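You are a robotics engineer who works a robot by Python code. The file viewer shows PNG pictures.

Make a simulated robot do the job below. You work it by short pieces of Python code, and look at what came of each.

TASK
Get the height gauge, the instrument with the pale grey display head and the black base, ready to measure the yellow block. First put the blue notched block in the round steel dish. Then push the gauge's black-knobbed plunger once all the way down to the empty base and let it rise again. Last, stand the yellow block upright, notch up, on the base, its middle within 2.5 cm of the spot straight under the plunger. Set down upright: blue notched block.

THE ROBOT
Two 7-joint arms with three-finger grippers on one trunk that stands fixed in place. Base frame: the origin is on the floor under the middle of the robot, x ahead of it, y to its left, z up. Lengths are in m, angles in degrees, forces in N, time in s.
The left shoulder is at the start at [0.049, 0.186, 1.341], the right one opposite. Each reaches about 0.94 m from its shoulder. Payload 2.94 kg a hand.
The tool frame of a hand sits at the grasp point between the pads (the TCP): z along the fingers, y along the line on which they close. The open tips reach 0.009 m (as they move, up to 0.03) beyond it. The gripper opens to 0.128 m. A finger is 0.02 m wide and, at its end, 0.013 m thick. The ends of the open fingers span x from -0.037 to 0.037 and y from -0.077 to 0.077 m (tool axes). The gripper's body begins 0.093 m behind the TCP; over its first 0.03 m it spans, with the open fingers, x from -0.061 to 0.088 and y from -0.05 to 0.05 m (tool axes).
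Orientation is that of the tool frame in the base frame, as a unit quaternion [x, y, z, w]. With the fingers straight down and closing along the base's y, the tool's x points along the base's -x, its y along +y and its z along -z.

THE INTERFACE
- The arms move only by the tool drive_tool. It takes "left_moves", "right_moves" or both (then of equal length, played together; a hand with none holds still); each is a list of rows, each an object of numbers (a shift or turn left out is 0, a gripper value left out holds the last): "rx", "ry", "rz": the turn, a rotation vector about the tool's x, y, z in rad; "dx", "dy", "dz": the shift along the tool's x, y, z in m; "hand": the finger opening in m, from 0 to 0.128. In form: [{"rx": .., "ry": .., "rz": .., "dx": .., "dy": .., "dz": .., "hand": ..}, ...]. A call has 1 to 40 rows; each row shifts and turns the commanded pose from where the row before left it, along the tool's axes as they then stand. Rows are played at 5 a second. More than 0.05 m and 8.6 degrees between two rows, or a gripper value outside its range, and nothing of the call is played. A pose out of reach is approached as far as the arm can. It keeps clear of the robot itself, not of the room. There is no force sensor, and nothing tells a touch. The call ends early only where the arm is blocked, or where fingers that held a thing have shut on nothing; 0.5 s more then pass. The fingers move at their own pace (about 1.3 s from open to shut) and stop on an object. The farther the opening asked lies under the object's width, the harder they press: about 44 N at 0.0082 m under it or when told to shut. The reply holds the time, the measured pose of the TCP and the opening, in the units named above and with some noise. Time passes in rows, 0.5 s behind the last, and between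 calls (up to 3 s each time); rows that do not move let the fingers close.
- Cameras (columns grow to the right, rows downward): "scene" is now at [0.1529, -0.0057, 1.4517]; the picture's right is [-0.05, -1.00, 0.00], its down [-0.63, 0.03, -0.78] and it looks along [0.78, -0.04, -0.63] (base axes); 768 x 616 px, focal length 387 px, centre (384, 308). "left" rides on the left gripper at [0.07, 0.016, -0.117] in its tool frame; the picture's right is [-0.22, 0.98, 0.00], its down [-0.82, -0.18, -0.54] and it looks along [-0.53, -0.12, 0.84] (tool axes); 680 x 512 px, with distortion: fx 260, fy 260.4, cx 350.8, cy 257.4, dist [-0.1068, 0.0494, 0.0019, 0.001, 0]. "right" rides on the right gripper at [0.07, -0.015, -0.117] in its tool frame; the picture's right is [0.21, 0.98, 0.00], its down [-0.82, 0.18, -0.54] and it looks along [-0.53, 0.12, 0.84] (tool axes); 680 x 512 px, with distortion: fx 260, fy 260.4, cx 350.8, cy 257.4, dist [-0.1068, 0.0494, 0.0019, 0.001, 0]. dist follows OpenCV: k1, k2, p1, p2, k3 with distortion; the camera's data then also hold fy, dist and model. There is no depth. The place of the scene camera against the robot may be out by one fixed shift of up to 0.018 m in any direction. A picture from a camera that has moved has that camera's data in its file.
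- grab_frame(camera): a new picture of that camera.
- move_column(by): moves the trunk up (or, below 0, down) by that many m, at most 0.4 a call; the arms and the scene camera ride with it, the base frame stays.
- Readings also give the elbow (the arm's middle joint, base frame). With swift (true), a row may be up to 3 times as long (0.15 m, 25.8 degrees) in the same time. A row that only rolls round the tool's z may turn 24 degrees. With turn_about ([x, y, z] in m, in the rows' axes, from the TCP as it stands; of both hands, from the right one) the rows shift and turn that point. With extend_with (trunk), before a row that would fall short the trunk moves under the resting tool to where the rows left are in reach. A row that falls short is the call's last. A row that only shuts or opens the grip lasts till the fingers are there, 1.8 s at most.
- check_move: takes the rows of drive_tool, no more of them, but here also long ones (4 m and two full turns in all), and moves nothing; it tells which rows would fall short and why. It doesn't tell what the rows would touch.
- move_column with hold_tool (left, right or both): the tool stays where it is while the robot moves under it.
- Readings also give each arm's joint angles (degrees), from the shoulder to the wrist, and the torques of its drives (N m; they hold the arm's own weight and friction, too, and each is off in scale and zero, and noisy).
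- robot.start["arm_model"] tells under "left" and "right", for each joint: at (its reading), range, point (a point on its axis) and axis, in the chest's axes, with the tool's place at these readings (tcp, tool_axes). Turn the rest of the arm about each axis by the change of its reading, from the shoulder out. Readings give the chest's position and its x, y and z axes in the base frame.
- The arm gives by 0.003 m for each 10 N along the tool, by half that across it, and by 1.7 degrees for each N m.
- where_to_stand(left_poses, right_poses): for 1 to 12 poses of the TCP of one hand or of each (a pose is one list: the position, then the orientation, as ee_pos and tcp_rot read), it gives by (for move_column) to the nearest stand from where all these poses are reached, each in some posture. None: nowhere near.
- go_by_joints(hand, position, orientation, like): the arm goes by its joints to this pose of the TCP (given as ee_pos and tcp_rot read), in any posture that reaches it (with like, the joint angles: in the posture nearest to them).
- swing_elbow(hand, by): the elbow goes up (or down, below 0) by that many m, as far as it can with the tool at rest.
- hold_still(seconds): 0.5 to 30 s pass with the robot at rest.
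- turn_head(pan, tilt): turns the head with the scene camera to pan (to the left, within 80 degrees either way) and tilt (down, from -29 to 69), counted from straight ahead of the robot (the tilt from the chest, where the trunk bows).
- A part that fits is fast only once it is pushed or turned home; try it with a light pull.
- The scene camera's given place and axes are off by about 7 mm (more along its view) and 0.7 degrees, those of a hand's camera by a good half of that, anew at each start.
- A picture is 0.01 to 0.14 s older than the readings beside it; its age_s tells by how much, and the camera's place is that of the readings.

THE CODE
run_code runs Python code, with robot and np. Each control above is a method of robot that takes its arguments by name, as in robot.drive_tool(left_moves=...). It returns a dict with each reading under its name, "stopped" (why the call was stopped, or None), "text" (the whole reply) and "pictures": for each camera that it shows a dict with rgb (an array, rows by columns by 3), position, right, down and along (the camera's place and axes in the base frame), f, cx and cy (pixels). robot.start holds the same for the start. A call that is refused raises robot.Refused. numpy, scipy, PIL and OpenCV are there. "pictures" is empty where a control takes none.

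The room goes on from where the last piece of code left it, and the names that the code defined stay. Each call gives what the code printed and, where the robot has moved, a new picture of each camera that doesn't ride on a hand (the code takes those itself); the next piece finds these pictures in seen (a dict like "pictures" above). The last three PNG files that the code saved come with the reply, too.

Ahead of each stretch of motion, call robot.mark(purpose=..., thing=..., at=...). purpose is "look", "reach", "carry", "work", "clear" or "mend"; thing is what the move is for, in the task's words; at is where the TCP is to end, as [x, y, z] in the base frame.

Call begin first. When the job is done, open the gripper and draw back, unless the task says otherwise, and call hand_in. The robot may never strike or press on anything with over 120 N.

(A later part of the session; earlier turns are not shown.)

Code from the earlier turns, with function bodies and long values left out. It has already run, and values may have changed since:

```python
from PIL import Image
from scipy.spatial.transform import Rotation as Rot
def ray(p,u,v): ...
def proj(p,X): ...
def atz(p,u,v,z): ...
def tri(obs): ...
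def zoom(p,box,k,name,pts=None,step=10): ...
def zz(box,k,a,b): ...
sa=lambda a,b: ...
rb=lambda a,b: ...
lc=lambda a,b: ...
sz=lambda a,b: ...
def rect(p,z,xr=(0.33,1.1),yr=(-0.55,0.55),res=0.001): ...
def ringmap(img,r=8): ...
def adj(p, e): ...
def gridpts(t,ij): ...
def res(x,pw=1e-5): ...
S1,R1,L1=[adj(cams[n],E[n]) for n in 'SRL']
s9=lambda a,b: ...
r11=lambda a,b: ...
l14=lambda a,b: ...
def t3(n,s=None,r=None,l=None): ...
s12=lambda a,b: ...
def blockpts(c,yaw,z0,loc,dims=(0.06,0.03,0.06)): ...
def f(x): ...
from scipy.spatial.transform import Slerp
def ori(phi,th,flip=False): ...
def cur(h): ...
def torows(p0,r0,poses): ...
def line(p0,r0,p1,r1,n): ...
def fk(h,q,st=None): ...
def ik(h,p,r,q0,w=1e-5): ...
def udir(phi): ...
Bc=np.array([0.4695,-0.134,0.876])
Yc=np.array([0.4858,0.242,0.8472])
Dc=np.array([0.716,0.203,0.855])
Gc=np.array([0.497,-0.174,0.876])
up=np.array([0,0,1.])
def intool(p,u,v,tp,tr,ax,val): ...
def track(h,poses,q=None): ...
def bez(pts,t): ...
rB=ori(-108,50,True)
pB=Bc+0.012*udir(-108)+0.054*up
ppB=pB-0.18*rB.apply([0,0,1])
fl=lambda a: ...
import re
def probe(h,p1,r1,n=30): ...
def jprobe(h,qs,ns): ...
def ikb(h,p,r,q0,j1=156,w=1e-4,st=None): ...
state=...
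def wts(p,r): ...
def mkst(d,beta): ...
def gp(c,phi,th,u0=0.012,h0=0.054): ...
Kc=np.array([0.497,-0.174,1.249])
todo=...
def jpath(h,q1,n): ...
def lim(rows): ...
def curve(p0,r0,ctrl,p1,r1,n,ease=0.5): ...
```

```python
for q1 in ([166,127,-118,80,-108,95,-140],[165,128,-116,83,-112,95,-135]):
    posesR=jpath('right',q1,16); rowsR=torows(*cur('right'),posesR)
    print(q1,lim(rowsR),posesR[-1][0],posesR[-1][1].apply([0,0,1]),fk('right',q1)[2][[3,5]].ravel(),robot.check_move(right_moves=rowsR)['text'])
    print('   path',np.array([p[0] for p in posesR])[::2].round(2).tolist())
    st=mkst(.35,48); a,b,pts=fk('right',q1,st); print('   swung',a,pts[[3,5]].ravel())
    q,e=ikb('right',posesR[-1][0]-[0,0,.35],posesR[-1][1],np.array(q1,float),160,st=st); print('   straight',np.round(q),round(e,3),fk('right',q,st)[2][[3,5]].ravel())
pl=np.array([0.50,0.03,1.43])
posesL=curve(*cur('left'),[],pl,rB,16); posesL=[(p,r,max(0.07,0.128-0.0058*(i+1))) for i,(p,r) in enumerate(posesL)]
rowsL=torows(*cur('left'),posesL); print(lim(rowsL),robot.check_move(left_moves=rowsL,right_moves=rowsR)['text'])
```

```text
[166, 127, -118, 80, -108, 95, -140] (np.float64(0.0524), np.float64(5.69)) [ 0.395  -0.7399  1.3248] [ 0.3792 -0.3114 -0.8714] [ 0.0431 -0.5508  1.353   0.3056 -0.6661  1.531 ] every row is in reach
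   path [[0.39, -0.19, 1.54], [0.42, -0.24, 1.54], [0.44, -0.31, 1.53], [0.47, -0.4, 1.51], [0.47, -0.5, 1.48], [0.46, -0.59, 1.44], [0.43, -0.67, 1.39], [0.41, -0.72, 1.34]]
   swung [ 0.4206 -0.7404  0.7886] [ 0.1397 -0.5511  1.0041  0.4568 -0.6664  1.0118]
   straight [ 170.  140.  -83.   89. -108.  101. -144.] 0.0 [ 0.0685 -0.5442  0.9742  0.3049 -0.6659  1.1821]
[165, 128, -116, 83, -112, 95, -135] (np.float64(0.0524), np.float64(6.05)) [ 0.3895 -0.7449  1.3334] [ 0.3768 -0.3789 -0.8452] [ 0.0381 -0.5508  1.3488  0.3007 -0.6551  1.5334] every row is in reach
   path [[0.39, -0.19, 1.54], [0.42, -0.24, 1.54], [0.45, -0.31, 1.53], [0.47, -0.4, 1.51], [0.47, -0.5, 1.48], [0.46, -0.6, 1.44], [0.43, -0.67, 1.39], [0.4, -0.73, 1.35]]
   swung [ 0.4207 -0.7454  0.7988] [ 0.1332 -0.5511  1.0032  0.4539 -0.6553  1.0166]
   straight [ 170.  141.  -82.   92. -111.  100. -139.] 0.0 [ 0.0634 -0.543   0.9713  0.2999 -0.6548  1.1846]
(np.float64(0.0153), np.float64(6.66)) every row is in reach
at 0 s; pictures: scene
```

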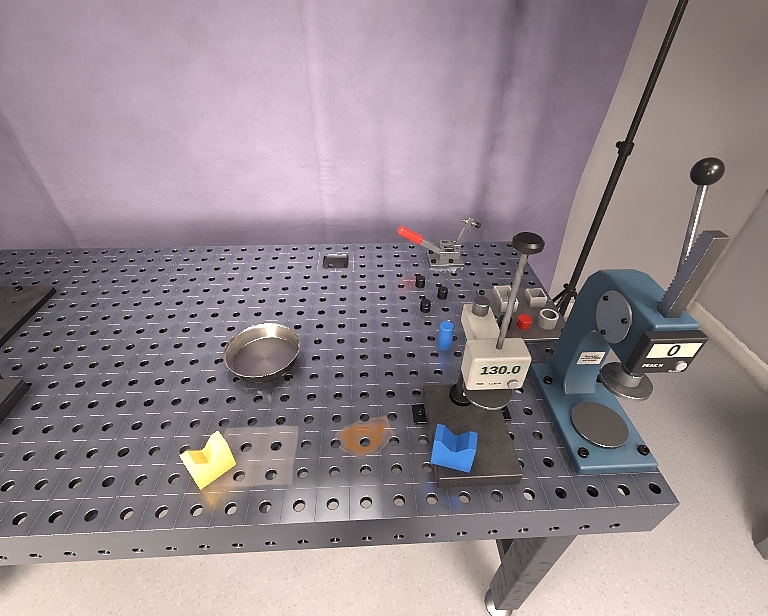

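```python
posesR=jpath('right',[166,127,-118,80,-108,95,-140],17); rowsR=torows(*cur('right'),posesR)
posesL=curve(*cur('left'),[],pl,rB,17); posesL=[(p,r,max(0.07,0.128-0.0058*(i+1))) for i,(p,r) in enumerate(posesL)]
rowsL=torows(*cur('left'),posesL); print(lim(rowsL),lim(rowsR))
robot.mark(purpose='reach',thing='blue notched block',at=fl(pB))
state=robot.drive_tool(left_moves=rowsL,right_moves=rowsR); print(state['text'],state['stopped'])
def grab(c,name=None,k=2):
    p=robot.grab_frame(camera=c)['pictures'][c]
    if name: Image.fromarray(p['rgb']).resize((p['rgb'].shape[1]*k,p['rgb'].shape[0]*k),Image.BICUBIC).save(name)
    return p
L2=grab('left','a.png'); R2=grab('right','b.png')
```

```text
(np.float64(0.0145), np.float64(6.29)) (np.float64(0.0494), np.float64(5.35))
clock: 2.2
left_ee_pos: [0.4315, 0.0991, 1.4993]
left_tcp_rot: [-0.231, 0.955, -0.109, -0.15]
left_grip_width: 0.0759
left_joint angles: [161.7, 64.0, -116.7, 78.5, -20.5, 103.8, -108.3]
left_joint torques: [18.01, -2.45, 7.7, -6.88, 0.68, -0.09, 0.06]
left_elbow: [0.2285, 0.3468, 1.6155]
right_ee_pos: [0.4644, -0.3867, 1.5124]
right_tcp_rot: [0.21, 0.962, 0.054, 0.165]
right_grip_width: 0.128
right_joint angles: [159.9, 95.2, -101.4, 84.9, -68.2, 108.7, -131.8]
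right_joint torques: [12.06, -10.93, 8.54, -3.57, -0.31, -0.56, 0.1]
right_elbow: [0.1464, -0.4927, 1.5148]
left joints allow a turn about the tool's z of: [0.0, -280.0]
right joints allow a turn about the tool's z of: [300.0, 0.0]
trunk travel left (down, up): [-0.51, 0.037]
chest position: [0.0138, 0.0021, 1.3075]
chest axes: [[0.9649, -0.0006, -0.2626], [0.0001, 1.0, -0.0021], [0.2626, 0.002, 0.9649]]
head pan, tilt: [-3.0, 38.8]
stopped in row 9 (right hand): the arm was blocked (arm near the robot's body); the commanded pose is now the measured one stopped in row 9 (right hand): the arm was blocked (arm near the robot's body); the commanded pose is now the measured one
at 2 s; pictures: scene, a.png, b.png
```

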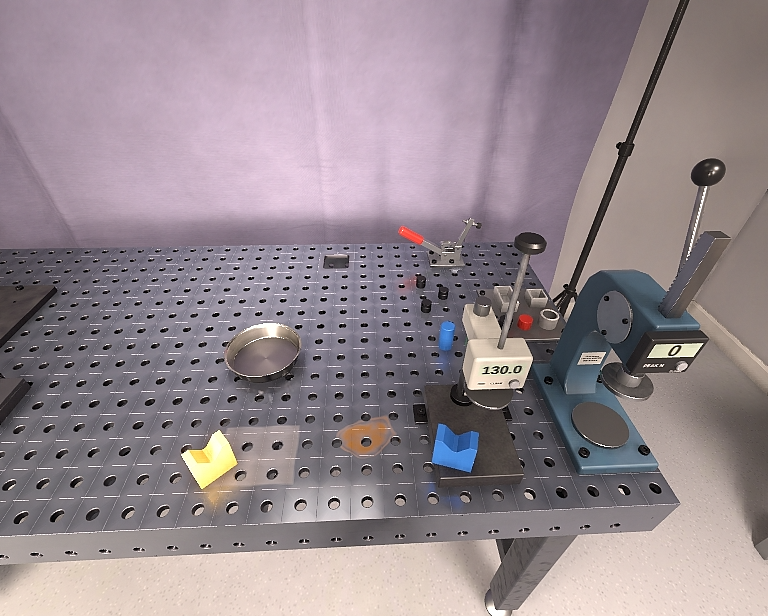

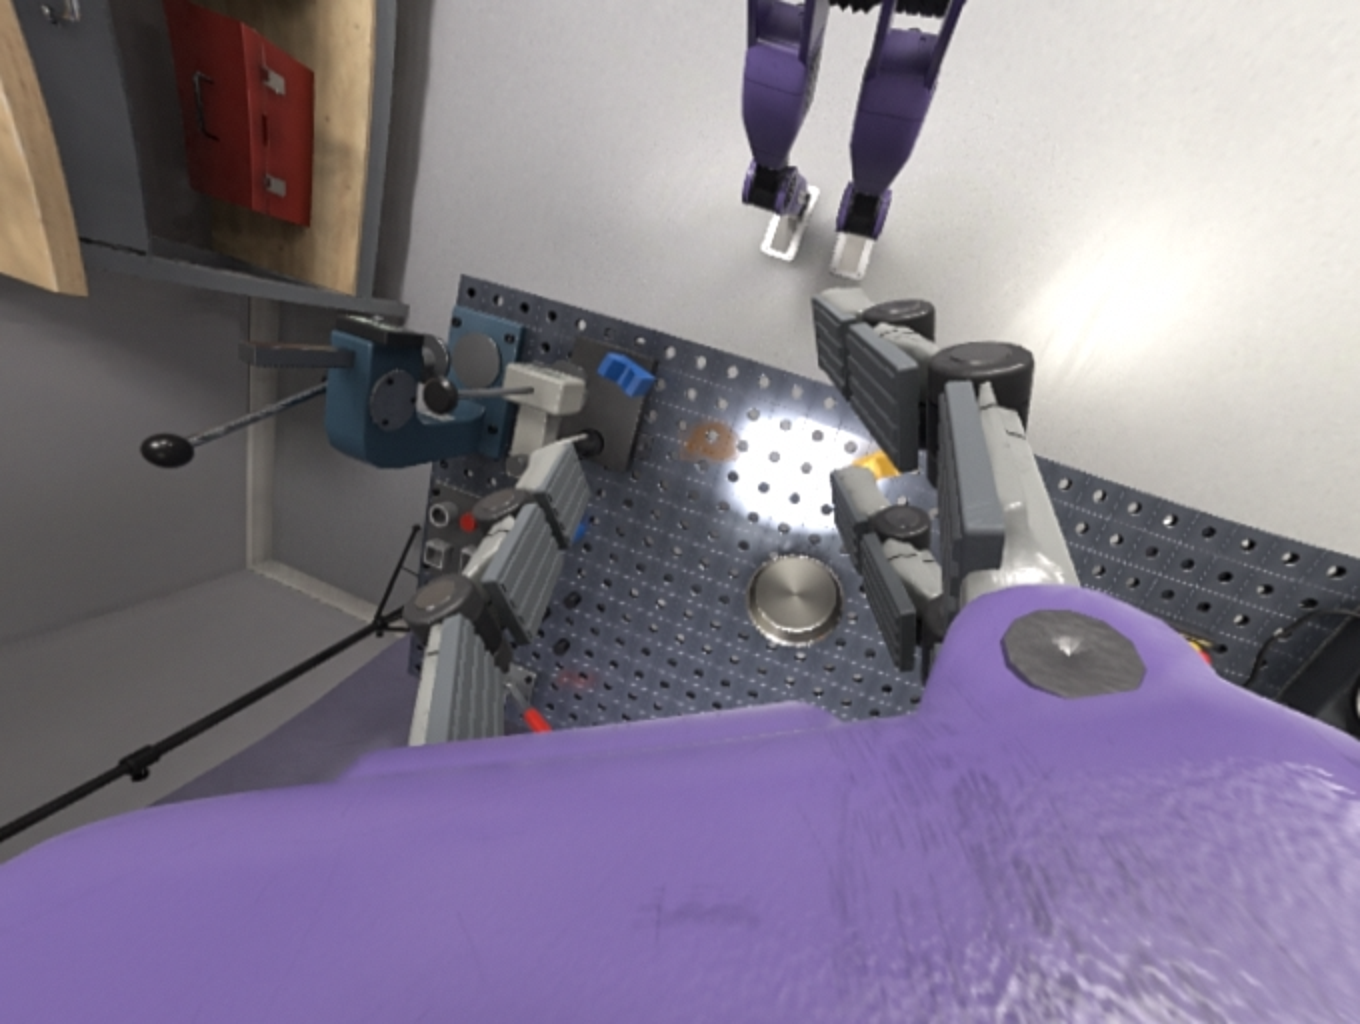

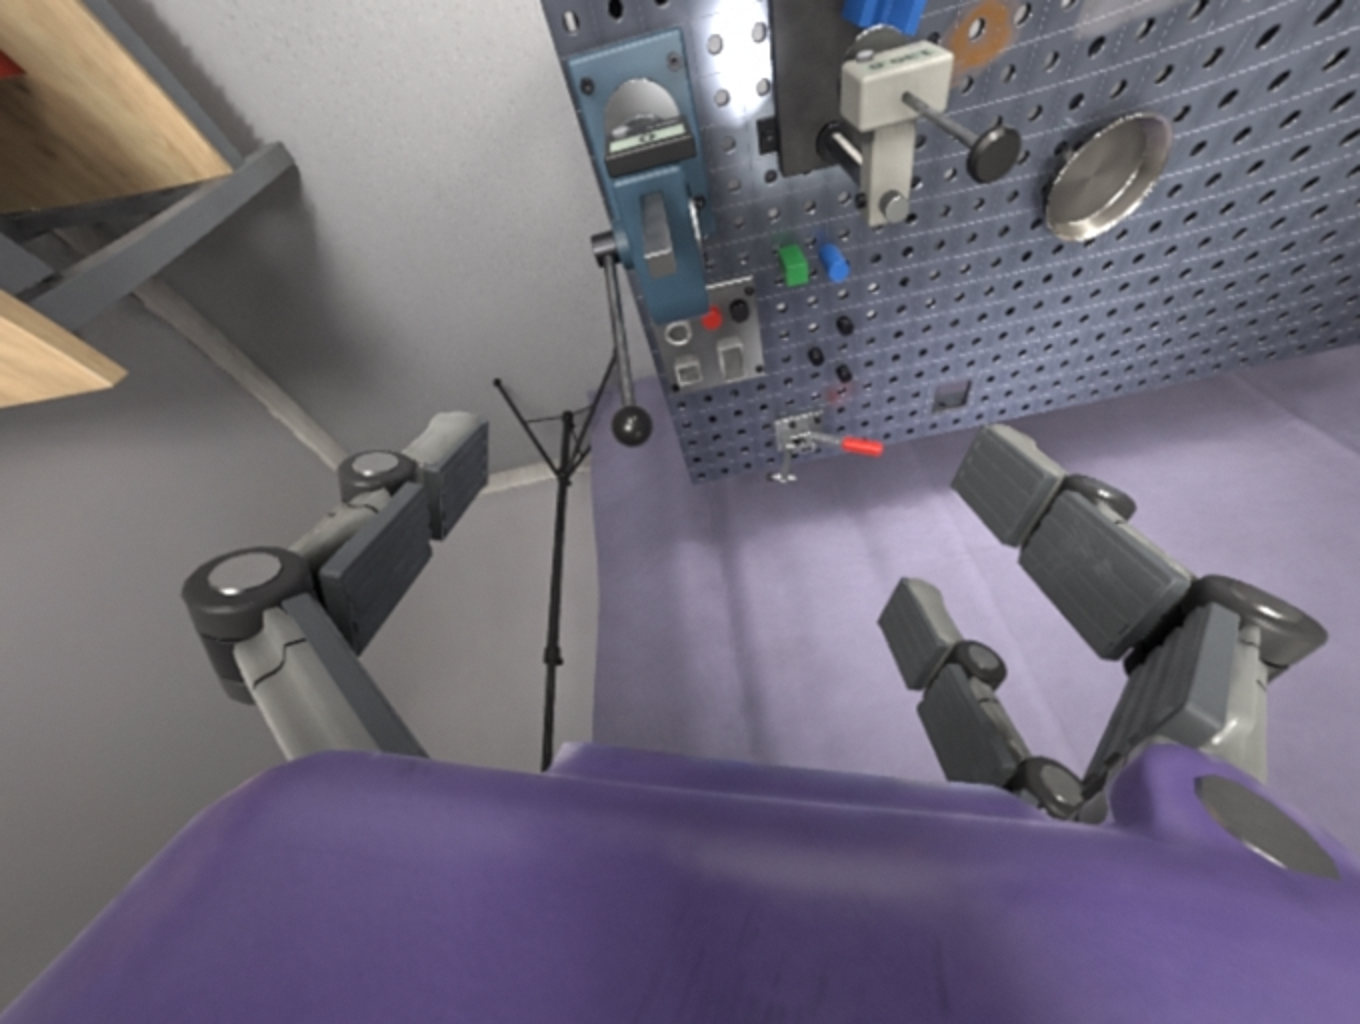

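```python
qR=[166,127,-118,80,-108,95,-140]; a,b,_=fk('right',qR)
robot.mark(purpose='clear',thing='height gauge',at=fl(a))
try:
    state=robot.go_by_joints(hand='right',position=fl(a),orientation=fl(b.as_quat()),like=fl(qR)); print(state['text'],state['stopped'])
except robot.Refused as ex: print('refused',ex)
for n in (10,14):
    posesL=curve(*cur('left'),[],pl,rB,n); rowsL=torows(*cur('left'),posesL); print(lim(rowsL),robot.check_move(left_moves=rowsL)['text'])
print([np.round(t[0]) for t in track('left',posesL)[::3]])
```

```text
refused it found no way there; nothing moved
(np.float64(0.0148), np.float64(6.35)) every row is in reach
(np.float64(0.0106), np.float64(4.55)) every row is in reach
[array([ 161.,   64., -117.,   79.,  -19.,  103., -107.]), array([ 159.,   64., -119.,   78.,  -15.,   99., -101.]), array([ 156.,   64., -120.,   79.,   -9.,   93.,  -94.]), array([ 153.,   65., -122.,   81.,   -4.,   85.,  -87.]), array([ 152.,   66., -123.,   84.,    0.,   78.,  -82.])]
at 2 s; pictures: scene
```

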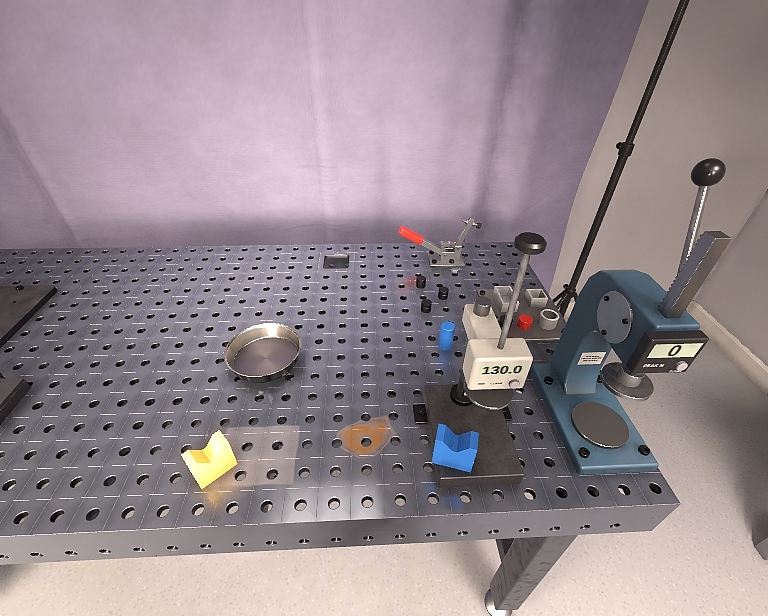

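```python
st0=robot.start; now=state
state=st0
pr=jpath('right',[166,127,-118,80,-108,95,-140],17)
for (q,e,el),ps in zip(track('right',pr),pr): print(np.round(q,1),ps[0])
plft=curve(*cur('left'),[],pl,rB,17)
for (q,e,el),ps in list(zip(track('left',plft),plft))[5:9]: print(np.round(q,1),ps[0])
state=now
print(fk('right',state['right_joint angles'])[0],fk('left',state['left_joint angles'])[0])
```

```text
[ 167.2   74.9 -104.3   88.3  -41.8  114.6 -127.5] [ 0.3864 -0.1851  1.5389]
[ 167.2   77.2 -105.    87.9  -44.8  113.7 -128.1] [ 0.399  -0.2059  1.5386]
[ 167.1   80.  -105.6   87.5  -48.3  112.7 -128.8] [ 0.4129 -0.2318  1.5376]
[ 167.    83.2 -106.4   87.   -52.3  111.5 -129.5] [ 0.4272 -0.2628  1.5354]
[ 166.9   86.6 -107.3   86.4  -56.7  110.3 -130.3] [ 0.4407 -0.2984  1.5314]
[ 166.7   90.3 -108.1   85.8  -61.4  108.9 -131.2] [ 0.4527 -0.3382  1.5251]
[ 166.6   94.1 -109.    85.2  -66.3  107.5 -132.1] [ 0.462  -0.3814  1.5162]
[ 166.3   98.1 -109.8   84.6  -71.3  106.1 -133. ] [ 0.468  -0.4268  1.5042]
[ 165.9  102.  -110.5   84.   -76.4  104.7 -134. ] [ 0.4703 -0.4732  1.4891]
[ 165.4  106.  -111.2   83.4  -81.3  103.2 -134.9] [ 0.4687 -0.5192  1.4711]
[ 164.8  109.8 -111.6   82.8  -86.1  101.7 -135.9] [ 0.4634 -0.5634  1.4505]
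[ 163.9  113.4 -112.    82.2  -90.6  100.2 -136.7] [ 0.4548 -0.6047  1.4282]
[ 162.9  116.7 -112.3   81.7  -94.6   98.6 -137.5] [ 0.4437 -0.6419  1.4049]
[ 161.8  119.7 -112.7   81.3  -98.    97.  -138.2] [ 0.431  -0.6744  1.3818]
[ 160.7  122.3 -113.1   80.9 -100.9   95.5 -138.7] [ 0.418  -0.7017  1.36  ]
[ 159.7  124.4 -113.5   80.5 -103.3   94.1 -139.1] [ 0.4056 -0.7235  1.3406]
[ 158.9  126.1 -113.9   80.3 -105.    93.  -139.4] [ 0.395  -0.7399  1.3248]
[ 158.8   65.7 -107.2   79.3  -27.   107.9 -108.6] [0.4238 0.1062 1.5097]
[ 157.3   65.5 -108.3   78.7  -24.3  105.7 -104.9] [0.4318 0.0983 1.5014]
[ 155.8   65.5 -109.3   78.4  -21.6  103.3 -101.2] [0.4399 0.0901 1.4929]
[ 154.4   65.5 -110.2   78.4  -19.   100.5  -97.6] [0.4482 0.0819 1.4842]
[ 0.4648 -0.3878  1.5116] [0.4328 0.0989 1.4991]
at 2 s; pictures: none, as the robot has not moved
```

```python
def short(t):
    m=re.search(r'row ([\d, ]+)\(row (\d+): ([^;]*);([^;)]*)',t)
    return t if not m else f"rows {m.group(1)}| {m.group(3)} {m.group(4)}"
for q1 in ([166,127,-118,80,-108,95,-140],[170,130,-112,80,-108,100,-140],[170,135,-112,85,-115,100,-140]):
  for n in (10,12,14,18,24):
    posesR=jpath('right',q1,n); rowsR=torows(*cur('right'),posesR)
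    print(q1,n,lim(rowsR),posesR[-1][0],short(robot.check_move(right_moves=rowsR)['text']))
```

```text
[166, 127, -118, 80, -108, 95, -140] 10 (np.float64(0.0521), np.float64(5.01)) [ 0.3948 -0.7371  1.3257] every row is in reach
[166, 127, -118, 80, -108, 95, -140] 12 (np.float64(0.0435), np.float64(4.2)) [ 0.3948 -0.7371  1.3257] every row is in reach
[166, 127, -118, 80, -108, 95, -140] 14 (np.float64(0.0373), np.float64(3.61)) [ 0.3948 -0.7371  1.3257] every row is in reach
[166, 127, -118, 80, -108, 95, -140] 18 (np.float64(0.029), np.float64(2.81)) [ 0.3948 -0.7371  1.3257] every row is in reach
[166, 127, -118, 80, -108, 95, -140] 24 (np.float64(0.0218), np.float64(2.11)) [ 0.3948 -0.7371  1.3257] every row is in reach
[170, 130, -112, 80, -108, 100, -140] 10 (np.float64(0.0508), np.float64(5.23)) [ 0.3729 -0.7331  1.3511] every row is in reach
[170, 130, -112, 80, -108, 100, -140] 12 (np.float64(0.0424), np.float64(4.37)) [ 0.3729 -0.7331  1.3511] every row is in reach
[170, 130, -112, 80, -108, 100, -140] 14 (np.float64(0.0364), np.float64(3.75)) [ 0.3729 -0.7331  1.3511] every row is in reach
[170, 130, -112, 80, -108, 100, -140] 18 (np.float64(0.0283), np.float64(2.92)) [ 0.3729 -0.7331  1.3511] every row is in reach
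[170, 130, -112, 80, -108, 100, -140] 24 (np.float64(0.0213), np.float64(2.19)) [ 0.3729 -0.7331  1.3511] every row is in reach
[170, 135, -112, 85, -115, 100, -140] 10 (np.float64(0.0548), np.float64(5.6)) [ 0.3522 -0.748   1.3225] every row is in reach
[170, 135, -112, 85, -115, 100, -140] 12 (np.float64(0.0458), np.float64(4.69)) [ 0.3522 -0.748   1.3225] every row is in reach
[170, 135, -112, 85, -115, 100, -140] 14 (np.float64(0.0393), np.float64(4.03)) [ 0.3522 -0.748   1.3225] every row is in reach
[170, 135, -112, 85, -115, 100, -140] 18 (np.float64(0.0306), np.float64(3.14)) [ 0.3522 -0.748   1.3225] every row is in reach
[170, 135, -112, 85, -115, 100, -140] 24 (np.float64(0.023), np.float64(2.35)) [ 0.3522 -0.748   1.3225] every row is in reach
at 2 s; pictures: scene
```

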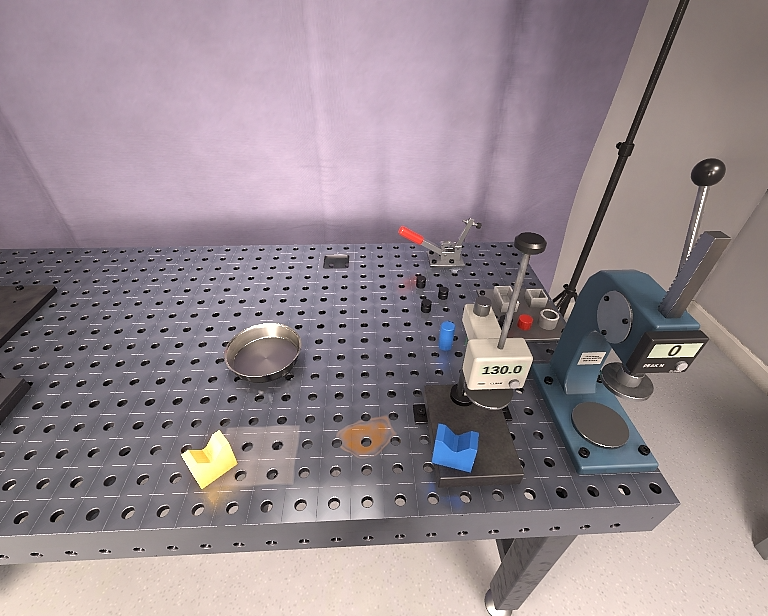

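```python
posesR=jpath('right',[170,130,-114,80,-108,98,-140],12); rowsR=torows(*cur('right'),posesR)
posesL=[(p,r,0.07) for p,r in curve(*cur('left'),[],pl,rB,12)]; rowsL=torows(*cur('left'),posesL)
t=robot.check_move(left_moves=rowsL,right_moves=rowsR)['text']; print(lim(rowsL),lim(rowsR),t)
def show():
    for k in ('clock','left_ee_pos','left_tcp_rot','left_grip_width','left_joint angles','left_joint torques','left_elbow','right_ee_pos','right_joint angles','right_elbow','chest position','chest axes','head pan, tilt','trunk travel left (down, up)','stopped'): print(k,state.get(k))
if t.startswith('every'):
    robot.mark(purpose='reach',thing='blue notched block',at=fl(pB))
    state=robot.drive_tool(left_moves=rowsL,right_moves=rowsR); show()
```

```text
(np.float64(0.0124), np.float64(5.31)) (np.float64(0.0428), np.float64(4.37)) every row is in reach
clock 2.8
left_ee_pos [0.4324, 0.0973, 1.4988]
left_tcp_rot [-0.232, 0.955, -0.109, -0.15]
left_grip_width 0.0698
left_joint angles [161.7, 64.2, -116.6, 78.7, -20.5, 103.7, -108.2]
left_joint torques [17.04, -1.18, 7.15, -6.1, 0.62, -0.01, -0.07]
left_elbow [0.2272, 0.3486, 1.6174]
right_ee_pos [0.4644, -0.3889, 1.5127]
right_joint angles [159.9, 95.2, -101.4, 84.9, -68.2, 108.7, -131.8]
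right_elbow [0.1456, -0.4884, 1.5196]
chest position [0.0147, 0.0001, 1.3077]
chest axes [[0.9647, -0.0002, -0.2633], [0.0, 1.0, -0.0006], [0.2633, 0.0006, 0.9647]]
head pan, tilt [-3.1, 38.8]
trunk travel left (down, up) [-0.51, 0.037]
stopped stopped in row 1 (right hand): the arm was blocked (arm near the robot's body); the commanded pose is now the measured one
at 3 s; pictures: scene
```

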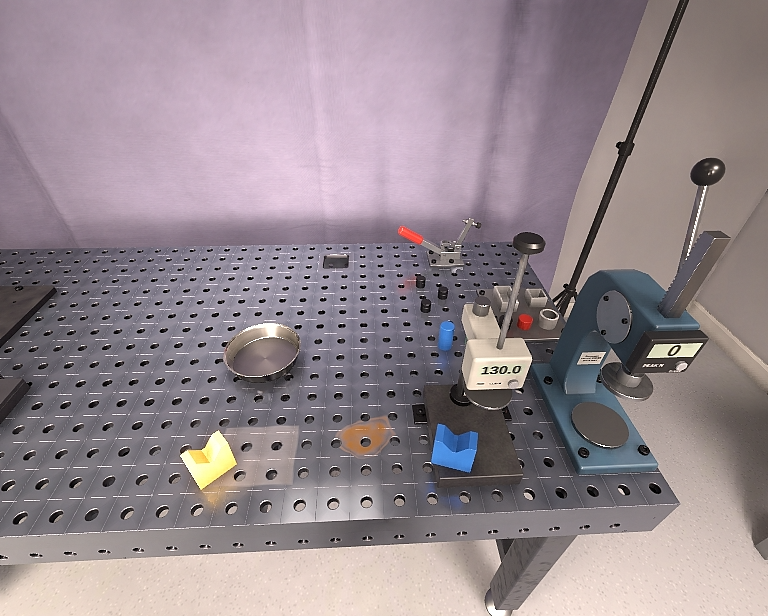

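```python
def jpath(h,q1,n,ease=0.5):
    q0=np.array(state[h+'_joint angles']); p0,r0=cur(h); a0,b0,_=fk(h,q0); out=[]
    for t in np.linspace(0,1,n+1)[1:]:
        s_=(1-ease)*t+ease*(3*t*t-2*t**3)
        a,b,_=fk(h,q0+(np.array(q1)-q0)*s_); out.append((a+(p0-a0),r0*b0.inv()*b))
    return out
for q1 in ([170,125,-75,65,-95,95,-132],[170,125,-85,65,-95,95,-132],[170,122,-80,60,-85,95,-132]):
    posesR=jpath('right',q1,10,0); rowsR=torows(*cur('right'),posesR)
    print(q1,lim(rowsR),posesR[-1][0],posesR[-1][1].apply([0,0,1]),short(robot.check_move(right_moves=rowsR)['text']))
    print('  J1',[round(t[0][0],1) for t in track('right',posesR)])
    st=mkst(.35,48); a,b,pts=fk('right',q1,st); print('   swung',a,pts[[3,5]].ravel())
    q,e=ikb('right',posesR[-1][0]-[0,0,.35],posesR[-1][1],np.array(q1,float),160,st=st); print('   straight',np.round(q),round(e,3),fk('right',q,st)[2][[3,5]].ravel())
for j2 in (100,107,115,120,128):
    jprobe('left',[[163,j2,-100,30,-39,60,-110],[60,j2,-60,30,-39,60,-110],[50,60,-60,60,-39,60,-110]],[8,20,12])
```

```text
[170, 125, -75, 65, -95, 95, -132] (np.float64(0.0486), np.float64(7.54)) [ 0.3007 -0.741   1.5979] [ 0.9547 -0.0941 -0.2822] every row is in reach
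  J1 [np.float64(162.1), np.float64(164.0), np.float64(166.0), np.float64(168.0), np.float64(169.8), np.float64(170.0), np.float64(170.0), np.float64(170.0), np.float64(170.0), np.float64(170.0)]
   swung [ 0.4889 -0.7425  1.0686] [ 0.144  -0.5494  1.0273  0.3341 -0.72    1.248 ]
   straight [ 162.  133.  -31.   64.  -90.  101. -134.] 0.0 [ 0.0746 -0.5438  1.026   0.0736 -0.7185  1.3148]
[170, 125, -85, 65, -95, 95, -132] (np.float64(0.0452), np.float64(6.96)) [ 0.3398 -0.7435  1.545 ] [ 0.8911 -0.092  -0.4443] every row is in reach
  J1 [np.float64(161.6), np.float64(163.1), np.float64(164.5), np.float64(165.9), np.float64(167.2), np.float64(168.4), np.float64(169.5), np.float64(170.0), np.float64(170.0), np.float64(169.7)]
   swung [ 0.4932 -0.7449  1.0029] [ 0.1477 -0.5497  1.0233  0.372  -0.723   1.2065]
   straight [ 170.  131.  -43.   67.  -95.  105. -134.] 0.0 [ 0.0943 -0.548   1.013   0.1278 -0.7216  1.3005]
[170, 122, -80, 60, -85, 95, -132] (np.float64(0.0427), np.float64(7.2)) [ 0.3356 -0.711   1.6007] [ 0.9539  0.074  -0.2909] every row is in reach
  J1 [np.float64(161.8), np.float64(163.4), np.float64(165.1), np.float64(166.8), np.float64(168.4), np.float64(170.0), np.float64(170.0), np.float64(170.0), np.float64(170.0), np.float64(170.0)]
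   swung [ 0.5197 -0.7125  1.0521] [ 0.162  -0.5478  1.0356  0.3662 -0.73    1.2331]
   straight [ 162.  129.  -32.   61.  -84.  104. -132.] 0.0 [ 0.0967 -0.5459  1.0358  0.1086 -0.7285  1.3195]
left [163, 100, -100, 30, -39, 60, -110] rows 13, 15, 16, 17, 18, 19, 20, 21, 22, 23, 24, 25, 26, 27, 28, 29, 30, 31, 32, 33, 34, 35, 36, 37, 38, 39, 40  the arm would meet the robot's body [ 137.  100.  -90.   30.  -39.   60. -110.]
left [163, 107, -100, 30, -39, 60, -110] rows 19, 20, 21, 22, 23, 24, 25, 26, 27, 28, 29, 30, 31, 32, 33, 34, 35, 36, 37, 38, 39, 40  the arm would meet the robot's body [ 106.  107.  -78.   30.  -39.   60. -110.]
left [163, 115, -100, 30, -39, 60, -110] rows 29, 30, 31, 32, 33, 34, 35, 36, 37, 38, 39, 40  the arm would meet the robot's body [  59.  110.  -60.   32.  -39.   60. -110.]
left [163, 120, -100, 30, -39, 60, -110] rows 30, 31, 32, 33, 34, 35, 36, 37, 38, 39, 40  the arm would meet the robot's body [  58.  110.  -60.   35.  -39.   60. -110.]
left [163, 128, -100, 30, -39, 60, -110] rows 11, 13, 15, 31, 32, 33, 34, 35, 36, 37, 38, 39, 40  the arm would meet the robot's body [ 148.  128.  -94.   30.  -39.   60. -110.]
at 3 s; pictures: scene
```

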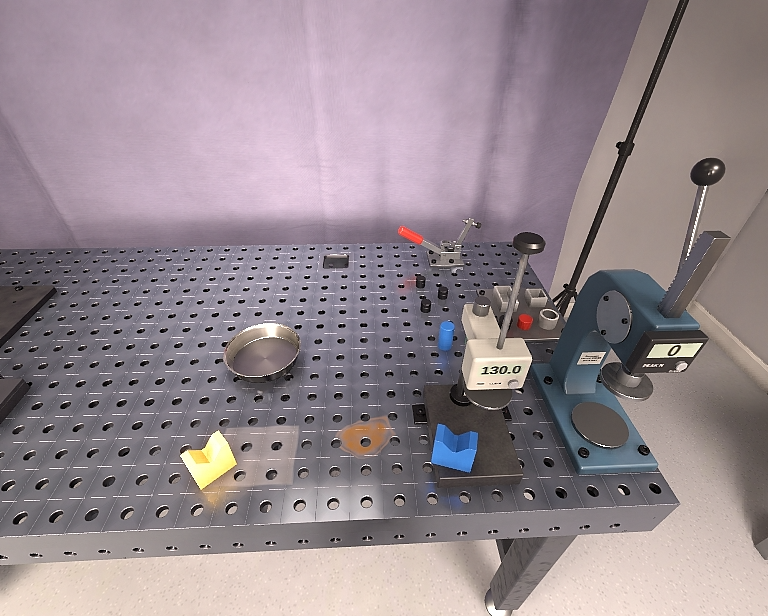

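```python
posesR=jpath('right',[170,124,-78,66,-98,98,-132],11,0); rowsR=torows(*cur('right'),posesR)
posesL=[(p,r,0.07) for p,r in curve(*cur('left'),[],pl,rB,11,0)]; rowsL=torows(*cur('left'),posesL)
t=robot.check_move(left_moves=rowsL,right_moves=rowsR)['text']; print(lim(rowsL),lim(rowsR),t)
if t.startswith('every'):
    robot.mark(purpose='reach',thing='blue notched block',at=fl(pB))
    state=robot.drive_tool(left_moves=rowsL,right_moves=rowsR); show()
```

```text
(np.float64(0.0107), np.float64(4.65)) (np.float64(0.0422), np.float64(6.42)) every row is in reach
clock 3.5
left_ee_pos [0.4342, 0.0971, 1.4993]
left_tcp_rot [-0.231, 0.955, -0.109, -0.15]
left_grip_width 0.0698
left_joint angles [161.4, 64.2, -116.2, 78.6, -20.7, 103.7, -108.1]
left_joint torques [17.42, -1.9, 7.54, -6.52, 0.83, 0.11, 0.03]
left_elbow [0.2296, 0.349, 1.6141]
right_ee_pos [0.4656, -0.3923, 1.5117]
right_joint angles [159.4, 95.3, -100.6, 84.9, -68.7, 108.8, -131.6]
right_elbow [0.1443, -0.492, 1.5157]
chest position [0.0135, 0.0004, 1.3084]
chest axes [[0.9645, -0.0001, -0.2641], [0.0, 1.0, -0.0005], [0.2641, 0.0005, 0.9645]]
head pan, tilt [-3.1, 38.8]
trunk travel left (down, up) [-0.51, 0.037]
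stopped stopped in row 2 (left hand): the arm was blocked (arm near the robot's body); the commanded pose is now the measured one
at 4 s; pictures: scene
```

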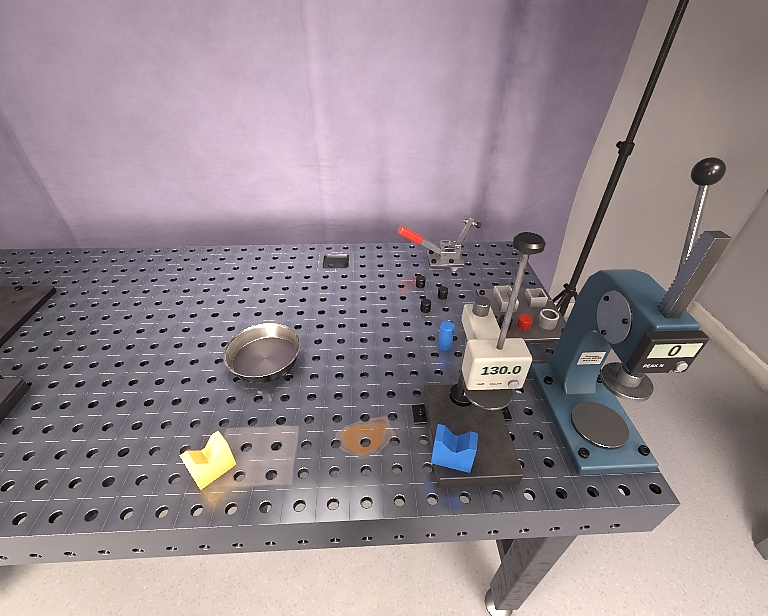

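```python
robot.mark(purpose='clear',thing='height gauge',at=[0.32,-0.74,1.56])
for j1 in (160,163,156,152,148,None):
    jj=j1 or 160
    qR=[jj,122,-75-(jj-160),66,-98,95,-132]; a,b,_=fk('right',qR)
    try:
        kw={} if j1 is None else dict(like=fl(qR))
        state=robot.go_by_joints(hand='right',position=fl(a),orientation=fl(b.as_quat()),**kw); print(j1,a); show(); break
    except robot.Refused as ex: print(j1,a,'refused',ex)
```

```text
160 [ 0.3313 -0.7405  1.5805] refused it found no way there; nothing moved
163 [ 0.337  -0.739   1.5764] refused it found no way there; nothing moved
156 [ 0.324  -0.742   1.5864] refused it found no way there; nothing moved
152 [ 0.317  -0.7428  1.5926] refused it found no way there; nothing moved
148 [ 0.3105 -0.743   1.5993] refused it found no way there; nothing moved
None [ 0.3313 -0.7405  1.5805] refused it found no way there; nothing moved
at 4 s; pictures: scene
```

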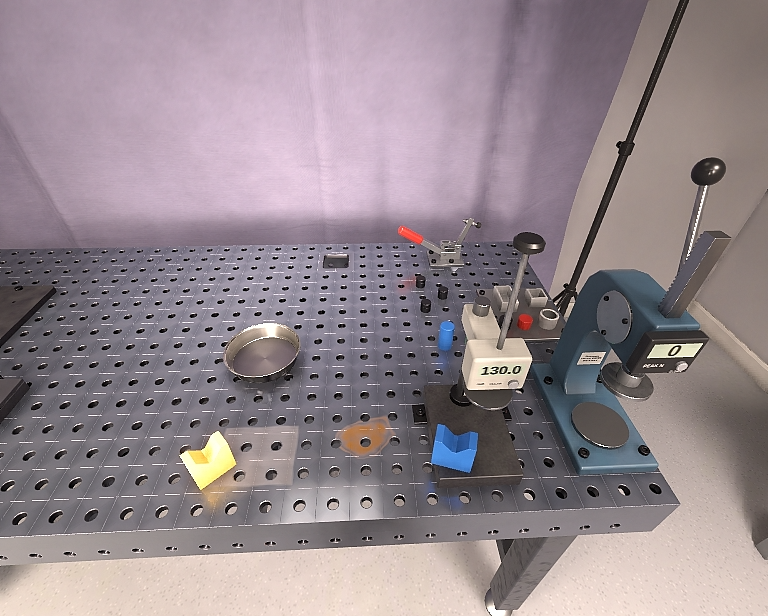

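```python
for n in (11,22,33,40):
    print('L',n,short(robot.check_move(left_moves=torows(*cur('left'),curve(*cur('left'),[],pl,rB,n,0)))['text']))
for h in ('left','right'):
    print(h,'zero',short(robot.check_move(**{h+'_moves':[{'dx':0.}]*40})['text']))
    for a in (0.001,0.005,0.02):
        print(h,'wiggle',a,short(robot.check_move(**{h+'_moves':[{'dz':a*(-1)**i} for i in range(40)]})['text']))
    q=np.array(state[h+'_joint angles'])
    for dj in (-10,-20,-40,-80):
        print(h,'J1',dj,short(robot.check_move(**{h+'_moves':torows(*cur(h),jpath(h,q+[dj,0,0,0,0,0,0],40,0))})['text']))
print(state['text'])
```

```text
L 11 every row is in reach
L 22 every row is in reach
L 33 every row is in reach
L 40 every row is in reach
left zero every row is in reach
left wiggle 0.001 every row is in reach
left wiggle 0.005 every row is in reach
left wiggle 0.02 every row is in reach
left J1 -10 every row is in reach
left J1 -20 rows 32, 33, 34, 35, 36, 37, 38, 39, 40 | the arm would meet the robot's body  short by 0.003 m and 0.0 degrees
left J1 -40 rows 16, 17, 18, 19, 20, 21, 22, 23, 24, 25, 26, 27, 28, 29, 30, 31, 32, 33, 34, 35, 36, 37, 38, 39, 40 | the arm would meet the robot's body  short by 0.006 m and 1.0 degrees
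left J1 -80 rows 8, 9, 10, 11, 12, 13, 14, 15, 16, 17, 18, 19, 20, 21, 22, 23, 24, 25, 26, 27, 28, 29, 30, 31, 32, 33, 34, 35, 36, 37, 38, 39, 40 | the arm would meet the robot's body  short by 0.007 m and 1.0 degrees
right zero every row is in reach
right wiggle 0.001 every row is in reach
right wiggle 0.005 every row is in reach
right wiggle 0.02 every row is in reach
right J1 -10 every row is in reach
right J1 -20 every row is in reach
right J1 -40 rows 33, 34, 35, 36, 37, 38, 39, 40 | the arm would meet the robot's body  short by 0.006 m and 1.0 degrees
right J1 -80 rows 16, 17, 18, 19, 20, 21, 22, 23, 24, 25, 26, 27, 28, 29, 30, 31, 32, 33, 34, 35, 36, 37, 38, 39, 40 | the arm would meet the robot's body  short by 0.007 m and 1.0 degrees
clock: 3.5
left_ee_pos: [0.4342, 0.0971, 1.4993]
left_tcp_rot: [-0.231, 0.955, -0.109, -0.15]
left_grip_width: 0.0698
left_joint angles: [161.4, 64.2, -116.2, 78.6, -20.7, 103.7, -108.1]
left_joint torques: [17.42, -1.9, 7.54, -6.52, 0.83, 0.11, 0.03]
left_elbow: [0.2296, 0.349, 1.6141]
right_ee_pos: [0.4656, -0.3923, 1.5117]
right_tcp_rot: [0.213, 0.961, 0.054, 0.167]
right_grip_width: 0.128
right_joint angles: [159.4, 95.3, -100.6, 84.9, -68.7, 108.8, -131.6]
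right_joint torques: [12.52, -10.83, 8.62, -3.79, -0.13, -0.58, -0.01]
right_elbow: [0.1443, -0.492, 1.5157]
left joints allow a turn about the tool's z of: [0.0, -280.0]
right joints allow a turn about the tool's z of: [300.0, 0.0]
trunk travel left (down, up): [-0.51, 0.037]
chest position: [0.0135, 0.0004, 1.3084]
chest axes: [[0.9645, -0.0001, -0.2641], [0.0, 1.0, -0.0005], [0.2641, 0.0005, 0.9645]]
head pan, tilt: [-3.1, 38.8]
stopped in row 2 (left hand): the arm was blocked (arm near the robot's body); the commanded pose is now the measured one
at 4 s; pictures: scene
```

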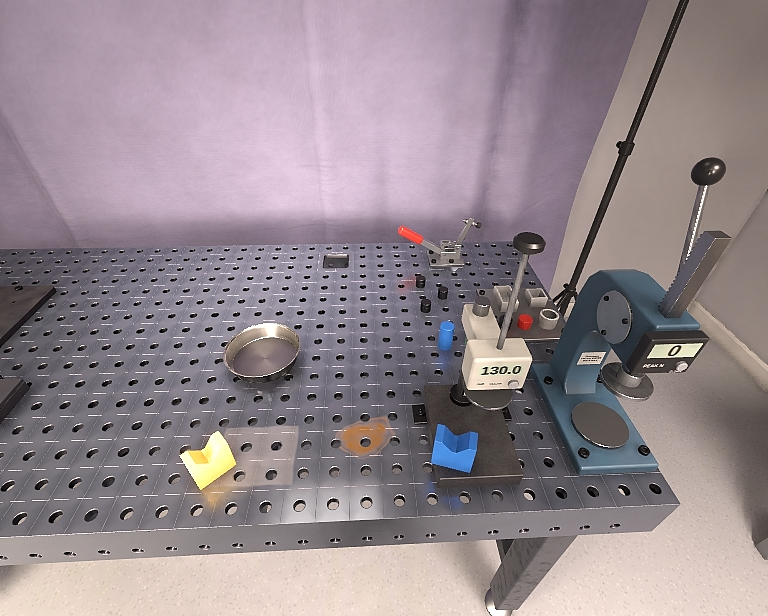

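```python
posesR=jpath('right',[170,124,-76,66,-98,98,-132],11,0); rowsR=torows(*cur('right'),posesR)
print(lim(rowsR),[np.round(t[0],1) for t in track('right',posesR)])
robot.mark(purpose='clear',thing='height gauge',at=fl(posesR[-1][0]))
state=robot.drive_tool(right_moves=rowsR); print(state['text'])
```

```text
(np.float64(0.0425), np.float64(6.5)) [array([ 161.1,   97.9,  -99.4,   83. ,  -71.2,  107.6, -131.9]), array([ 162.9,  100.5,  -98.1,   81.3,  -73.8,  106.5, -131.9]), array([ 164.6,  103.1,  -96.7,   79.5,  -76.5,  105.5, -132. ]), array([ 166.3,  105.7,  -95.2,   77.8,  -79.2,  104.6, -132. ]), array([ 168. ,  108.3,  -93.5,   76.1,  -82. ,  103.7, -132. ]), array([ 169.6,  110.9,  -91.6,   74.4,  -85. ,  102.9, -132. ]), array([ 170. ,  113.5,  -88.5,   72.6,  -87.8,  102.1, -132. ]), array([ 170. ,  116.1,  -85.2,   70.9,  -90.6,  101.2, -132. ]), array([ 170. ,  118.7,  -82. ,   69.2,  -93.2,  100.2, -132.1]), array([ 170. ,  121.3,  -78.9,   67.4,  -95.7,   99.2, -132.1]), array([ 170. ,  123.9,  -76.1,   65.7,  -98. ,   98. , -132.2])]
clock: 6.0
left_ee_pos: [0.4363, 0.0969, 1.4979]
left_tcp_rot: [-0.233, 0.954, -0.11, -0.151]
left_grip_width: 0.0698
left_joint angles: [161.5, 64.2, -116.1, 78.5, -20.7, 103.8, -108.0]
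left_joint torques: [17.98, -2.57, 7.77, -6.41, 0.84, 0.11, -0.05]
left_elbow: [0.2299, 0.3479, 1.6137]
right_ee_pos: [0.3576, -0.6616, 1.6084]
right_tcp_rot: [0.454, 0.727, 0.255, 0.447]
right_grip_width: 0.128
right_joint angles: [164.4, 118.2, -77.7, 69.6, -91.1, 100.0, -131.7]
right_joint torques: [3.79, -20.54, 5.23, 2.54, 0.26, -1.48, 0.07]
right_elbow: [0.0528, -0.5432, 1.4118]
right joints allow a turn about the tool's z of: [300.0, -40.0]
trunk travel left (down, up): [-0.51, 0.037]
chest position: [0.0167, 0.0011, 1.309]
chest axes: [[0.9639, -0.0004, -0.2662], [0.0001, 1.0, -0.0012], [0.2662, 0.0012, 0.9639]]
head pan, tilt: [-3.0, 38.8]
stopped in row 11 (right hand): the arm was blocked (arm near the robot's body); the commanded pose is now the measured one
at 6 s; pictures: scene
```

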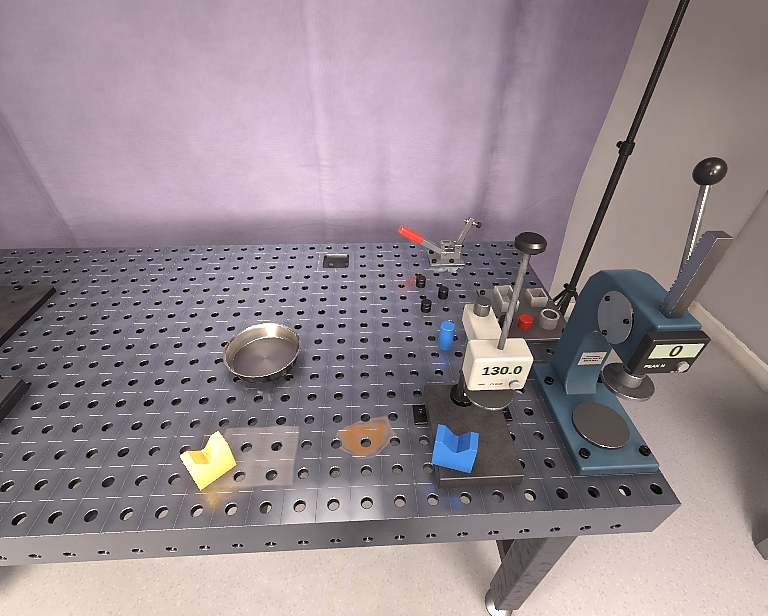

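```python
S2=grab('scene'); L2=grab('left'); R2=grab('right')
robot.mark(purpose='look',thing='blue notched block',at=fl(state['left_ee_pos']))
state=robot.turn_head(pan=-15,tilt=10); print(state['text'])
q=np.array(state['left_joint angles'])
print(short(robot.check_move(left_moves=torows(*cur('left'),jpath('left',q+[-40,0,0,0,0,0,0],40,0)))['text']))
for d,b in ((.2,38),(.35,48)):
    st=mkst(d,b)
    for h in ('left','right'):
        a,bb,pts=fk(h,state[h+'_joint angles'],st); print(d,h,'swung',a,pts[[3,5]].ravel())
```

```text
clock: 7.3
left_ee_pos: [0.4342, 0.0954, 1.4991]
left_tcp_rot: [-0.232, 0.955, -0.11, -0.15]
left_grip_width: 0.0698
left_joint angles: [161.4, 64.2, -116.1, 78.6, -20.7, 103.8, -108.0]
left_joint torques: [17.53, -1.26, 7.0, -6.44, 0.65, 0.08, -0.04]
left_elbow: [0.2299, 0.3479, 1.6137]
right_ee_pos: [0.3558, -0.663, 1.6084]
right_tcp_rot: [0.454, 0.727, 0.256, 0.447]
right_grip_width: 0.128
right_joint angles: [164.4, 118.1, -77.7, 69.5, -91.1, 100.0, -131.8]
right_joint torques: [2.69, -21.39, 4.37, 2.66, 0.45, -1.63, 0.06]
right_elbow: [0.0511, -0.5431, 1.4127]
trunk travel left (down, up): [-0.51, 0.037]
chest position: [0.0144, 0.0005, 1.3075]
chest axes: [[0.9643, 0.0, -0.2647], [0.0, 1.0, 0.0001], [0.2647, -0.0001, 0.9643]]
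head pan, tilt: [-15.0, 10.0]
rows 15, 16, 17, 19, 20, 21, 22, 23, 24, 25, 26, 27, 28, 29, 30, 31, 32, 33, 34, 35, 36, 37, 38, 39, 40 | the arm would meet the robot's body  short by 0.007 m and 1.0 degrees
0.2 left swung [0.5443 0.0962 1.1386] [0.3999 0.3483 1.324  0.6815 0.1624 1.3214]
0.2 right swung [ 0.5146 -0.6626  1.2696] [ 0.1609 -0.5436  1.2078  0.3638 -0.655   1.4535]
0.35 left swung [0.5473 0.0962 0.9165] [0.4372 0.3483 1.1242 0.7141 0.1624 1.0727]
0.35 right swung [ 0.5407 -0.6626  1.0506] [ 0.1817 -0.5436  1.0512  0.4241 -0.655   1.2579]
at 7 s; pictures: scene
```

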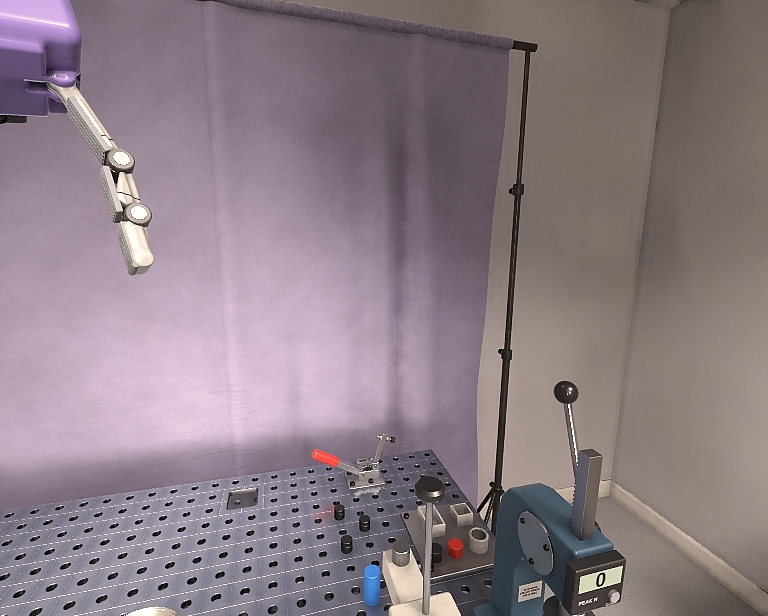

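```python
S3=seen['scene']; st3=state
robot.mark(purpose='reach',thing='blue notched block',at=fl(pB))
state=robot.move_column(by=-0.28); print(state['text'],state['stopped'])
L3=grab('left','a.png'); R3=grab('right','b.png')
print(np.degrees(np.arcsin(-state['chest axes'][0][2])),fk('left',state['left_joint angles'])[2][1])
```

```text
clock: 11.4
left_ee_pos: [0.4331, 0.0958, 1.2182]
left_tcp_rot: [-0.233, 0.954, -0.109, -0.152]
left_grip_width: 0.0698
left_joint angles: [161.0, 74.0, -68.9, 91.8, -32.5, 113.0, -75.4]
left_joint torques: [16.43, -0.57, 7.24, -4.48, 0.48, -0.35, -0.07]
left_elbow: [0.3592, 0.3965, 1.2344]
right_ee_pos: [0.3623, -0.6632, 1.3234]
right_tcp_rot: [0.455, 0.729, 0.255, 0.444]
right_grip_width: 0.128
right_joint angles: [164.0, 119.0, -38.6, 69.6, -99.5, 114.9, -133.3]
right_joint torques: [-1.34, -13.98, 1.54, 3.18, 0.5, -1.69, 0.0]
right_elbow: [0.1384, -0.5435, 1.1211]
trunk travel left (down, up): [-0.23, 0.317]
chest position: [0.0879, 0.0011, 1.0314]
chest axes: [[0.7879, 0.0, -0.6158], [0.0, 1.0, 0.0], [0.6158, 0.0, 0.7879]]
head pan, tilt: [-15.0, 10.0] None
38.010072736079934 [0.1339 0.1872 1.0463]
at 11 s; pictures: scene, a.png, b.png
```

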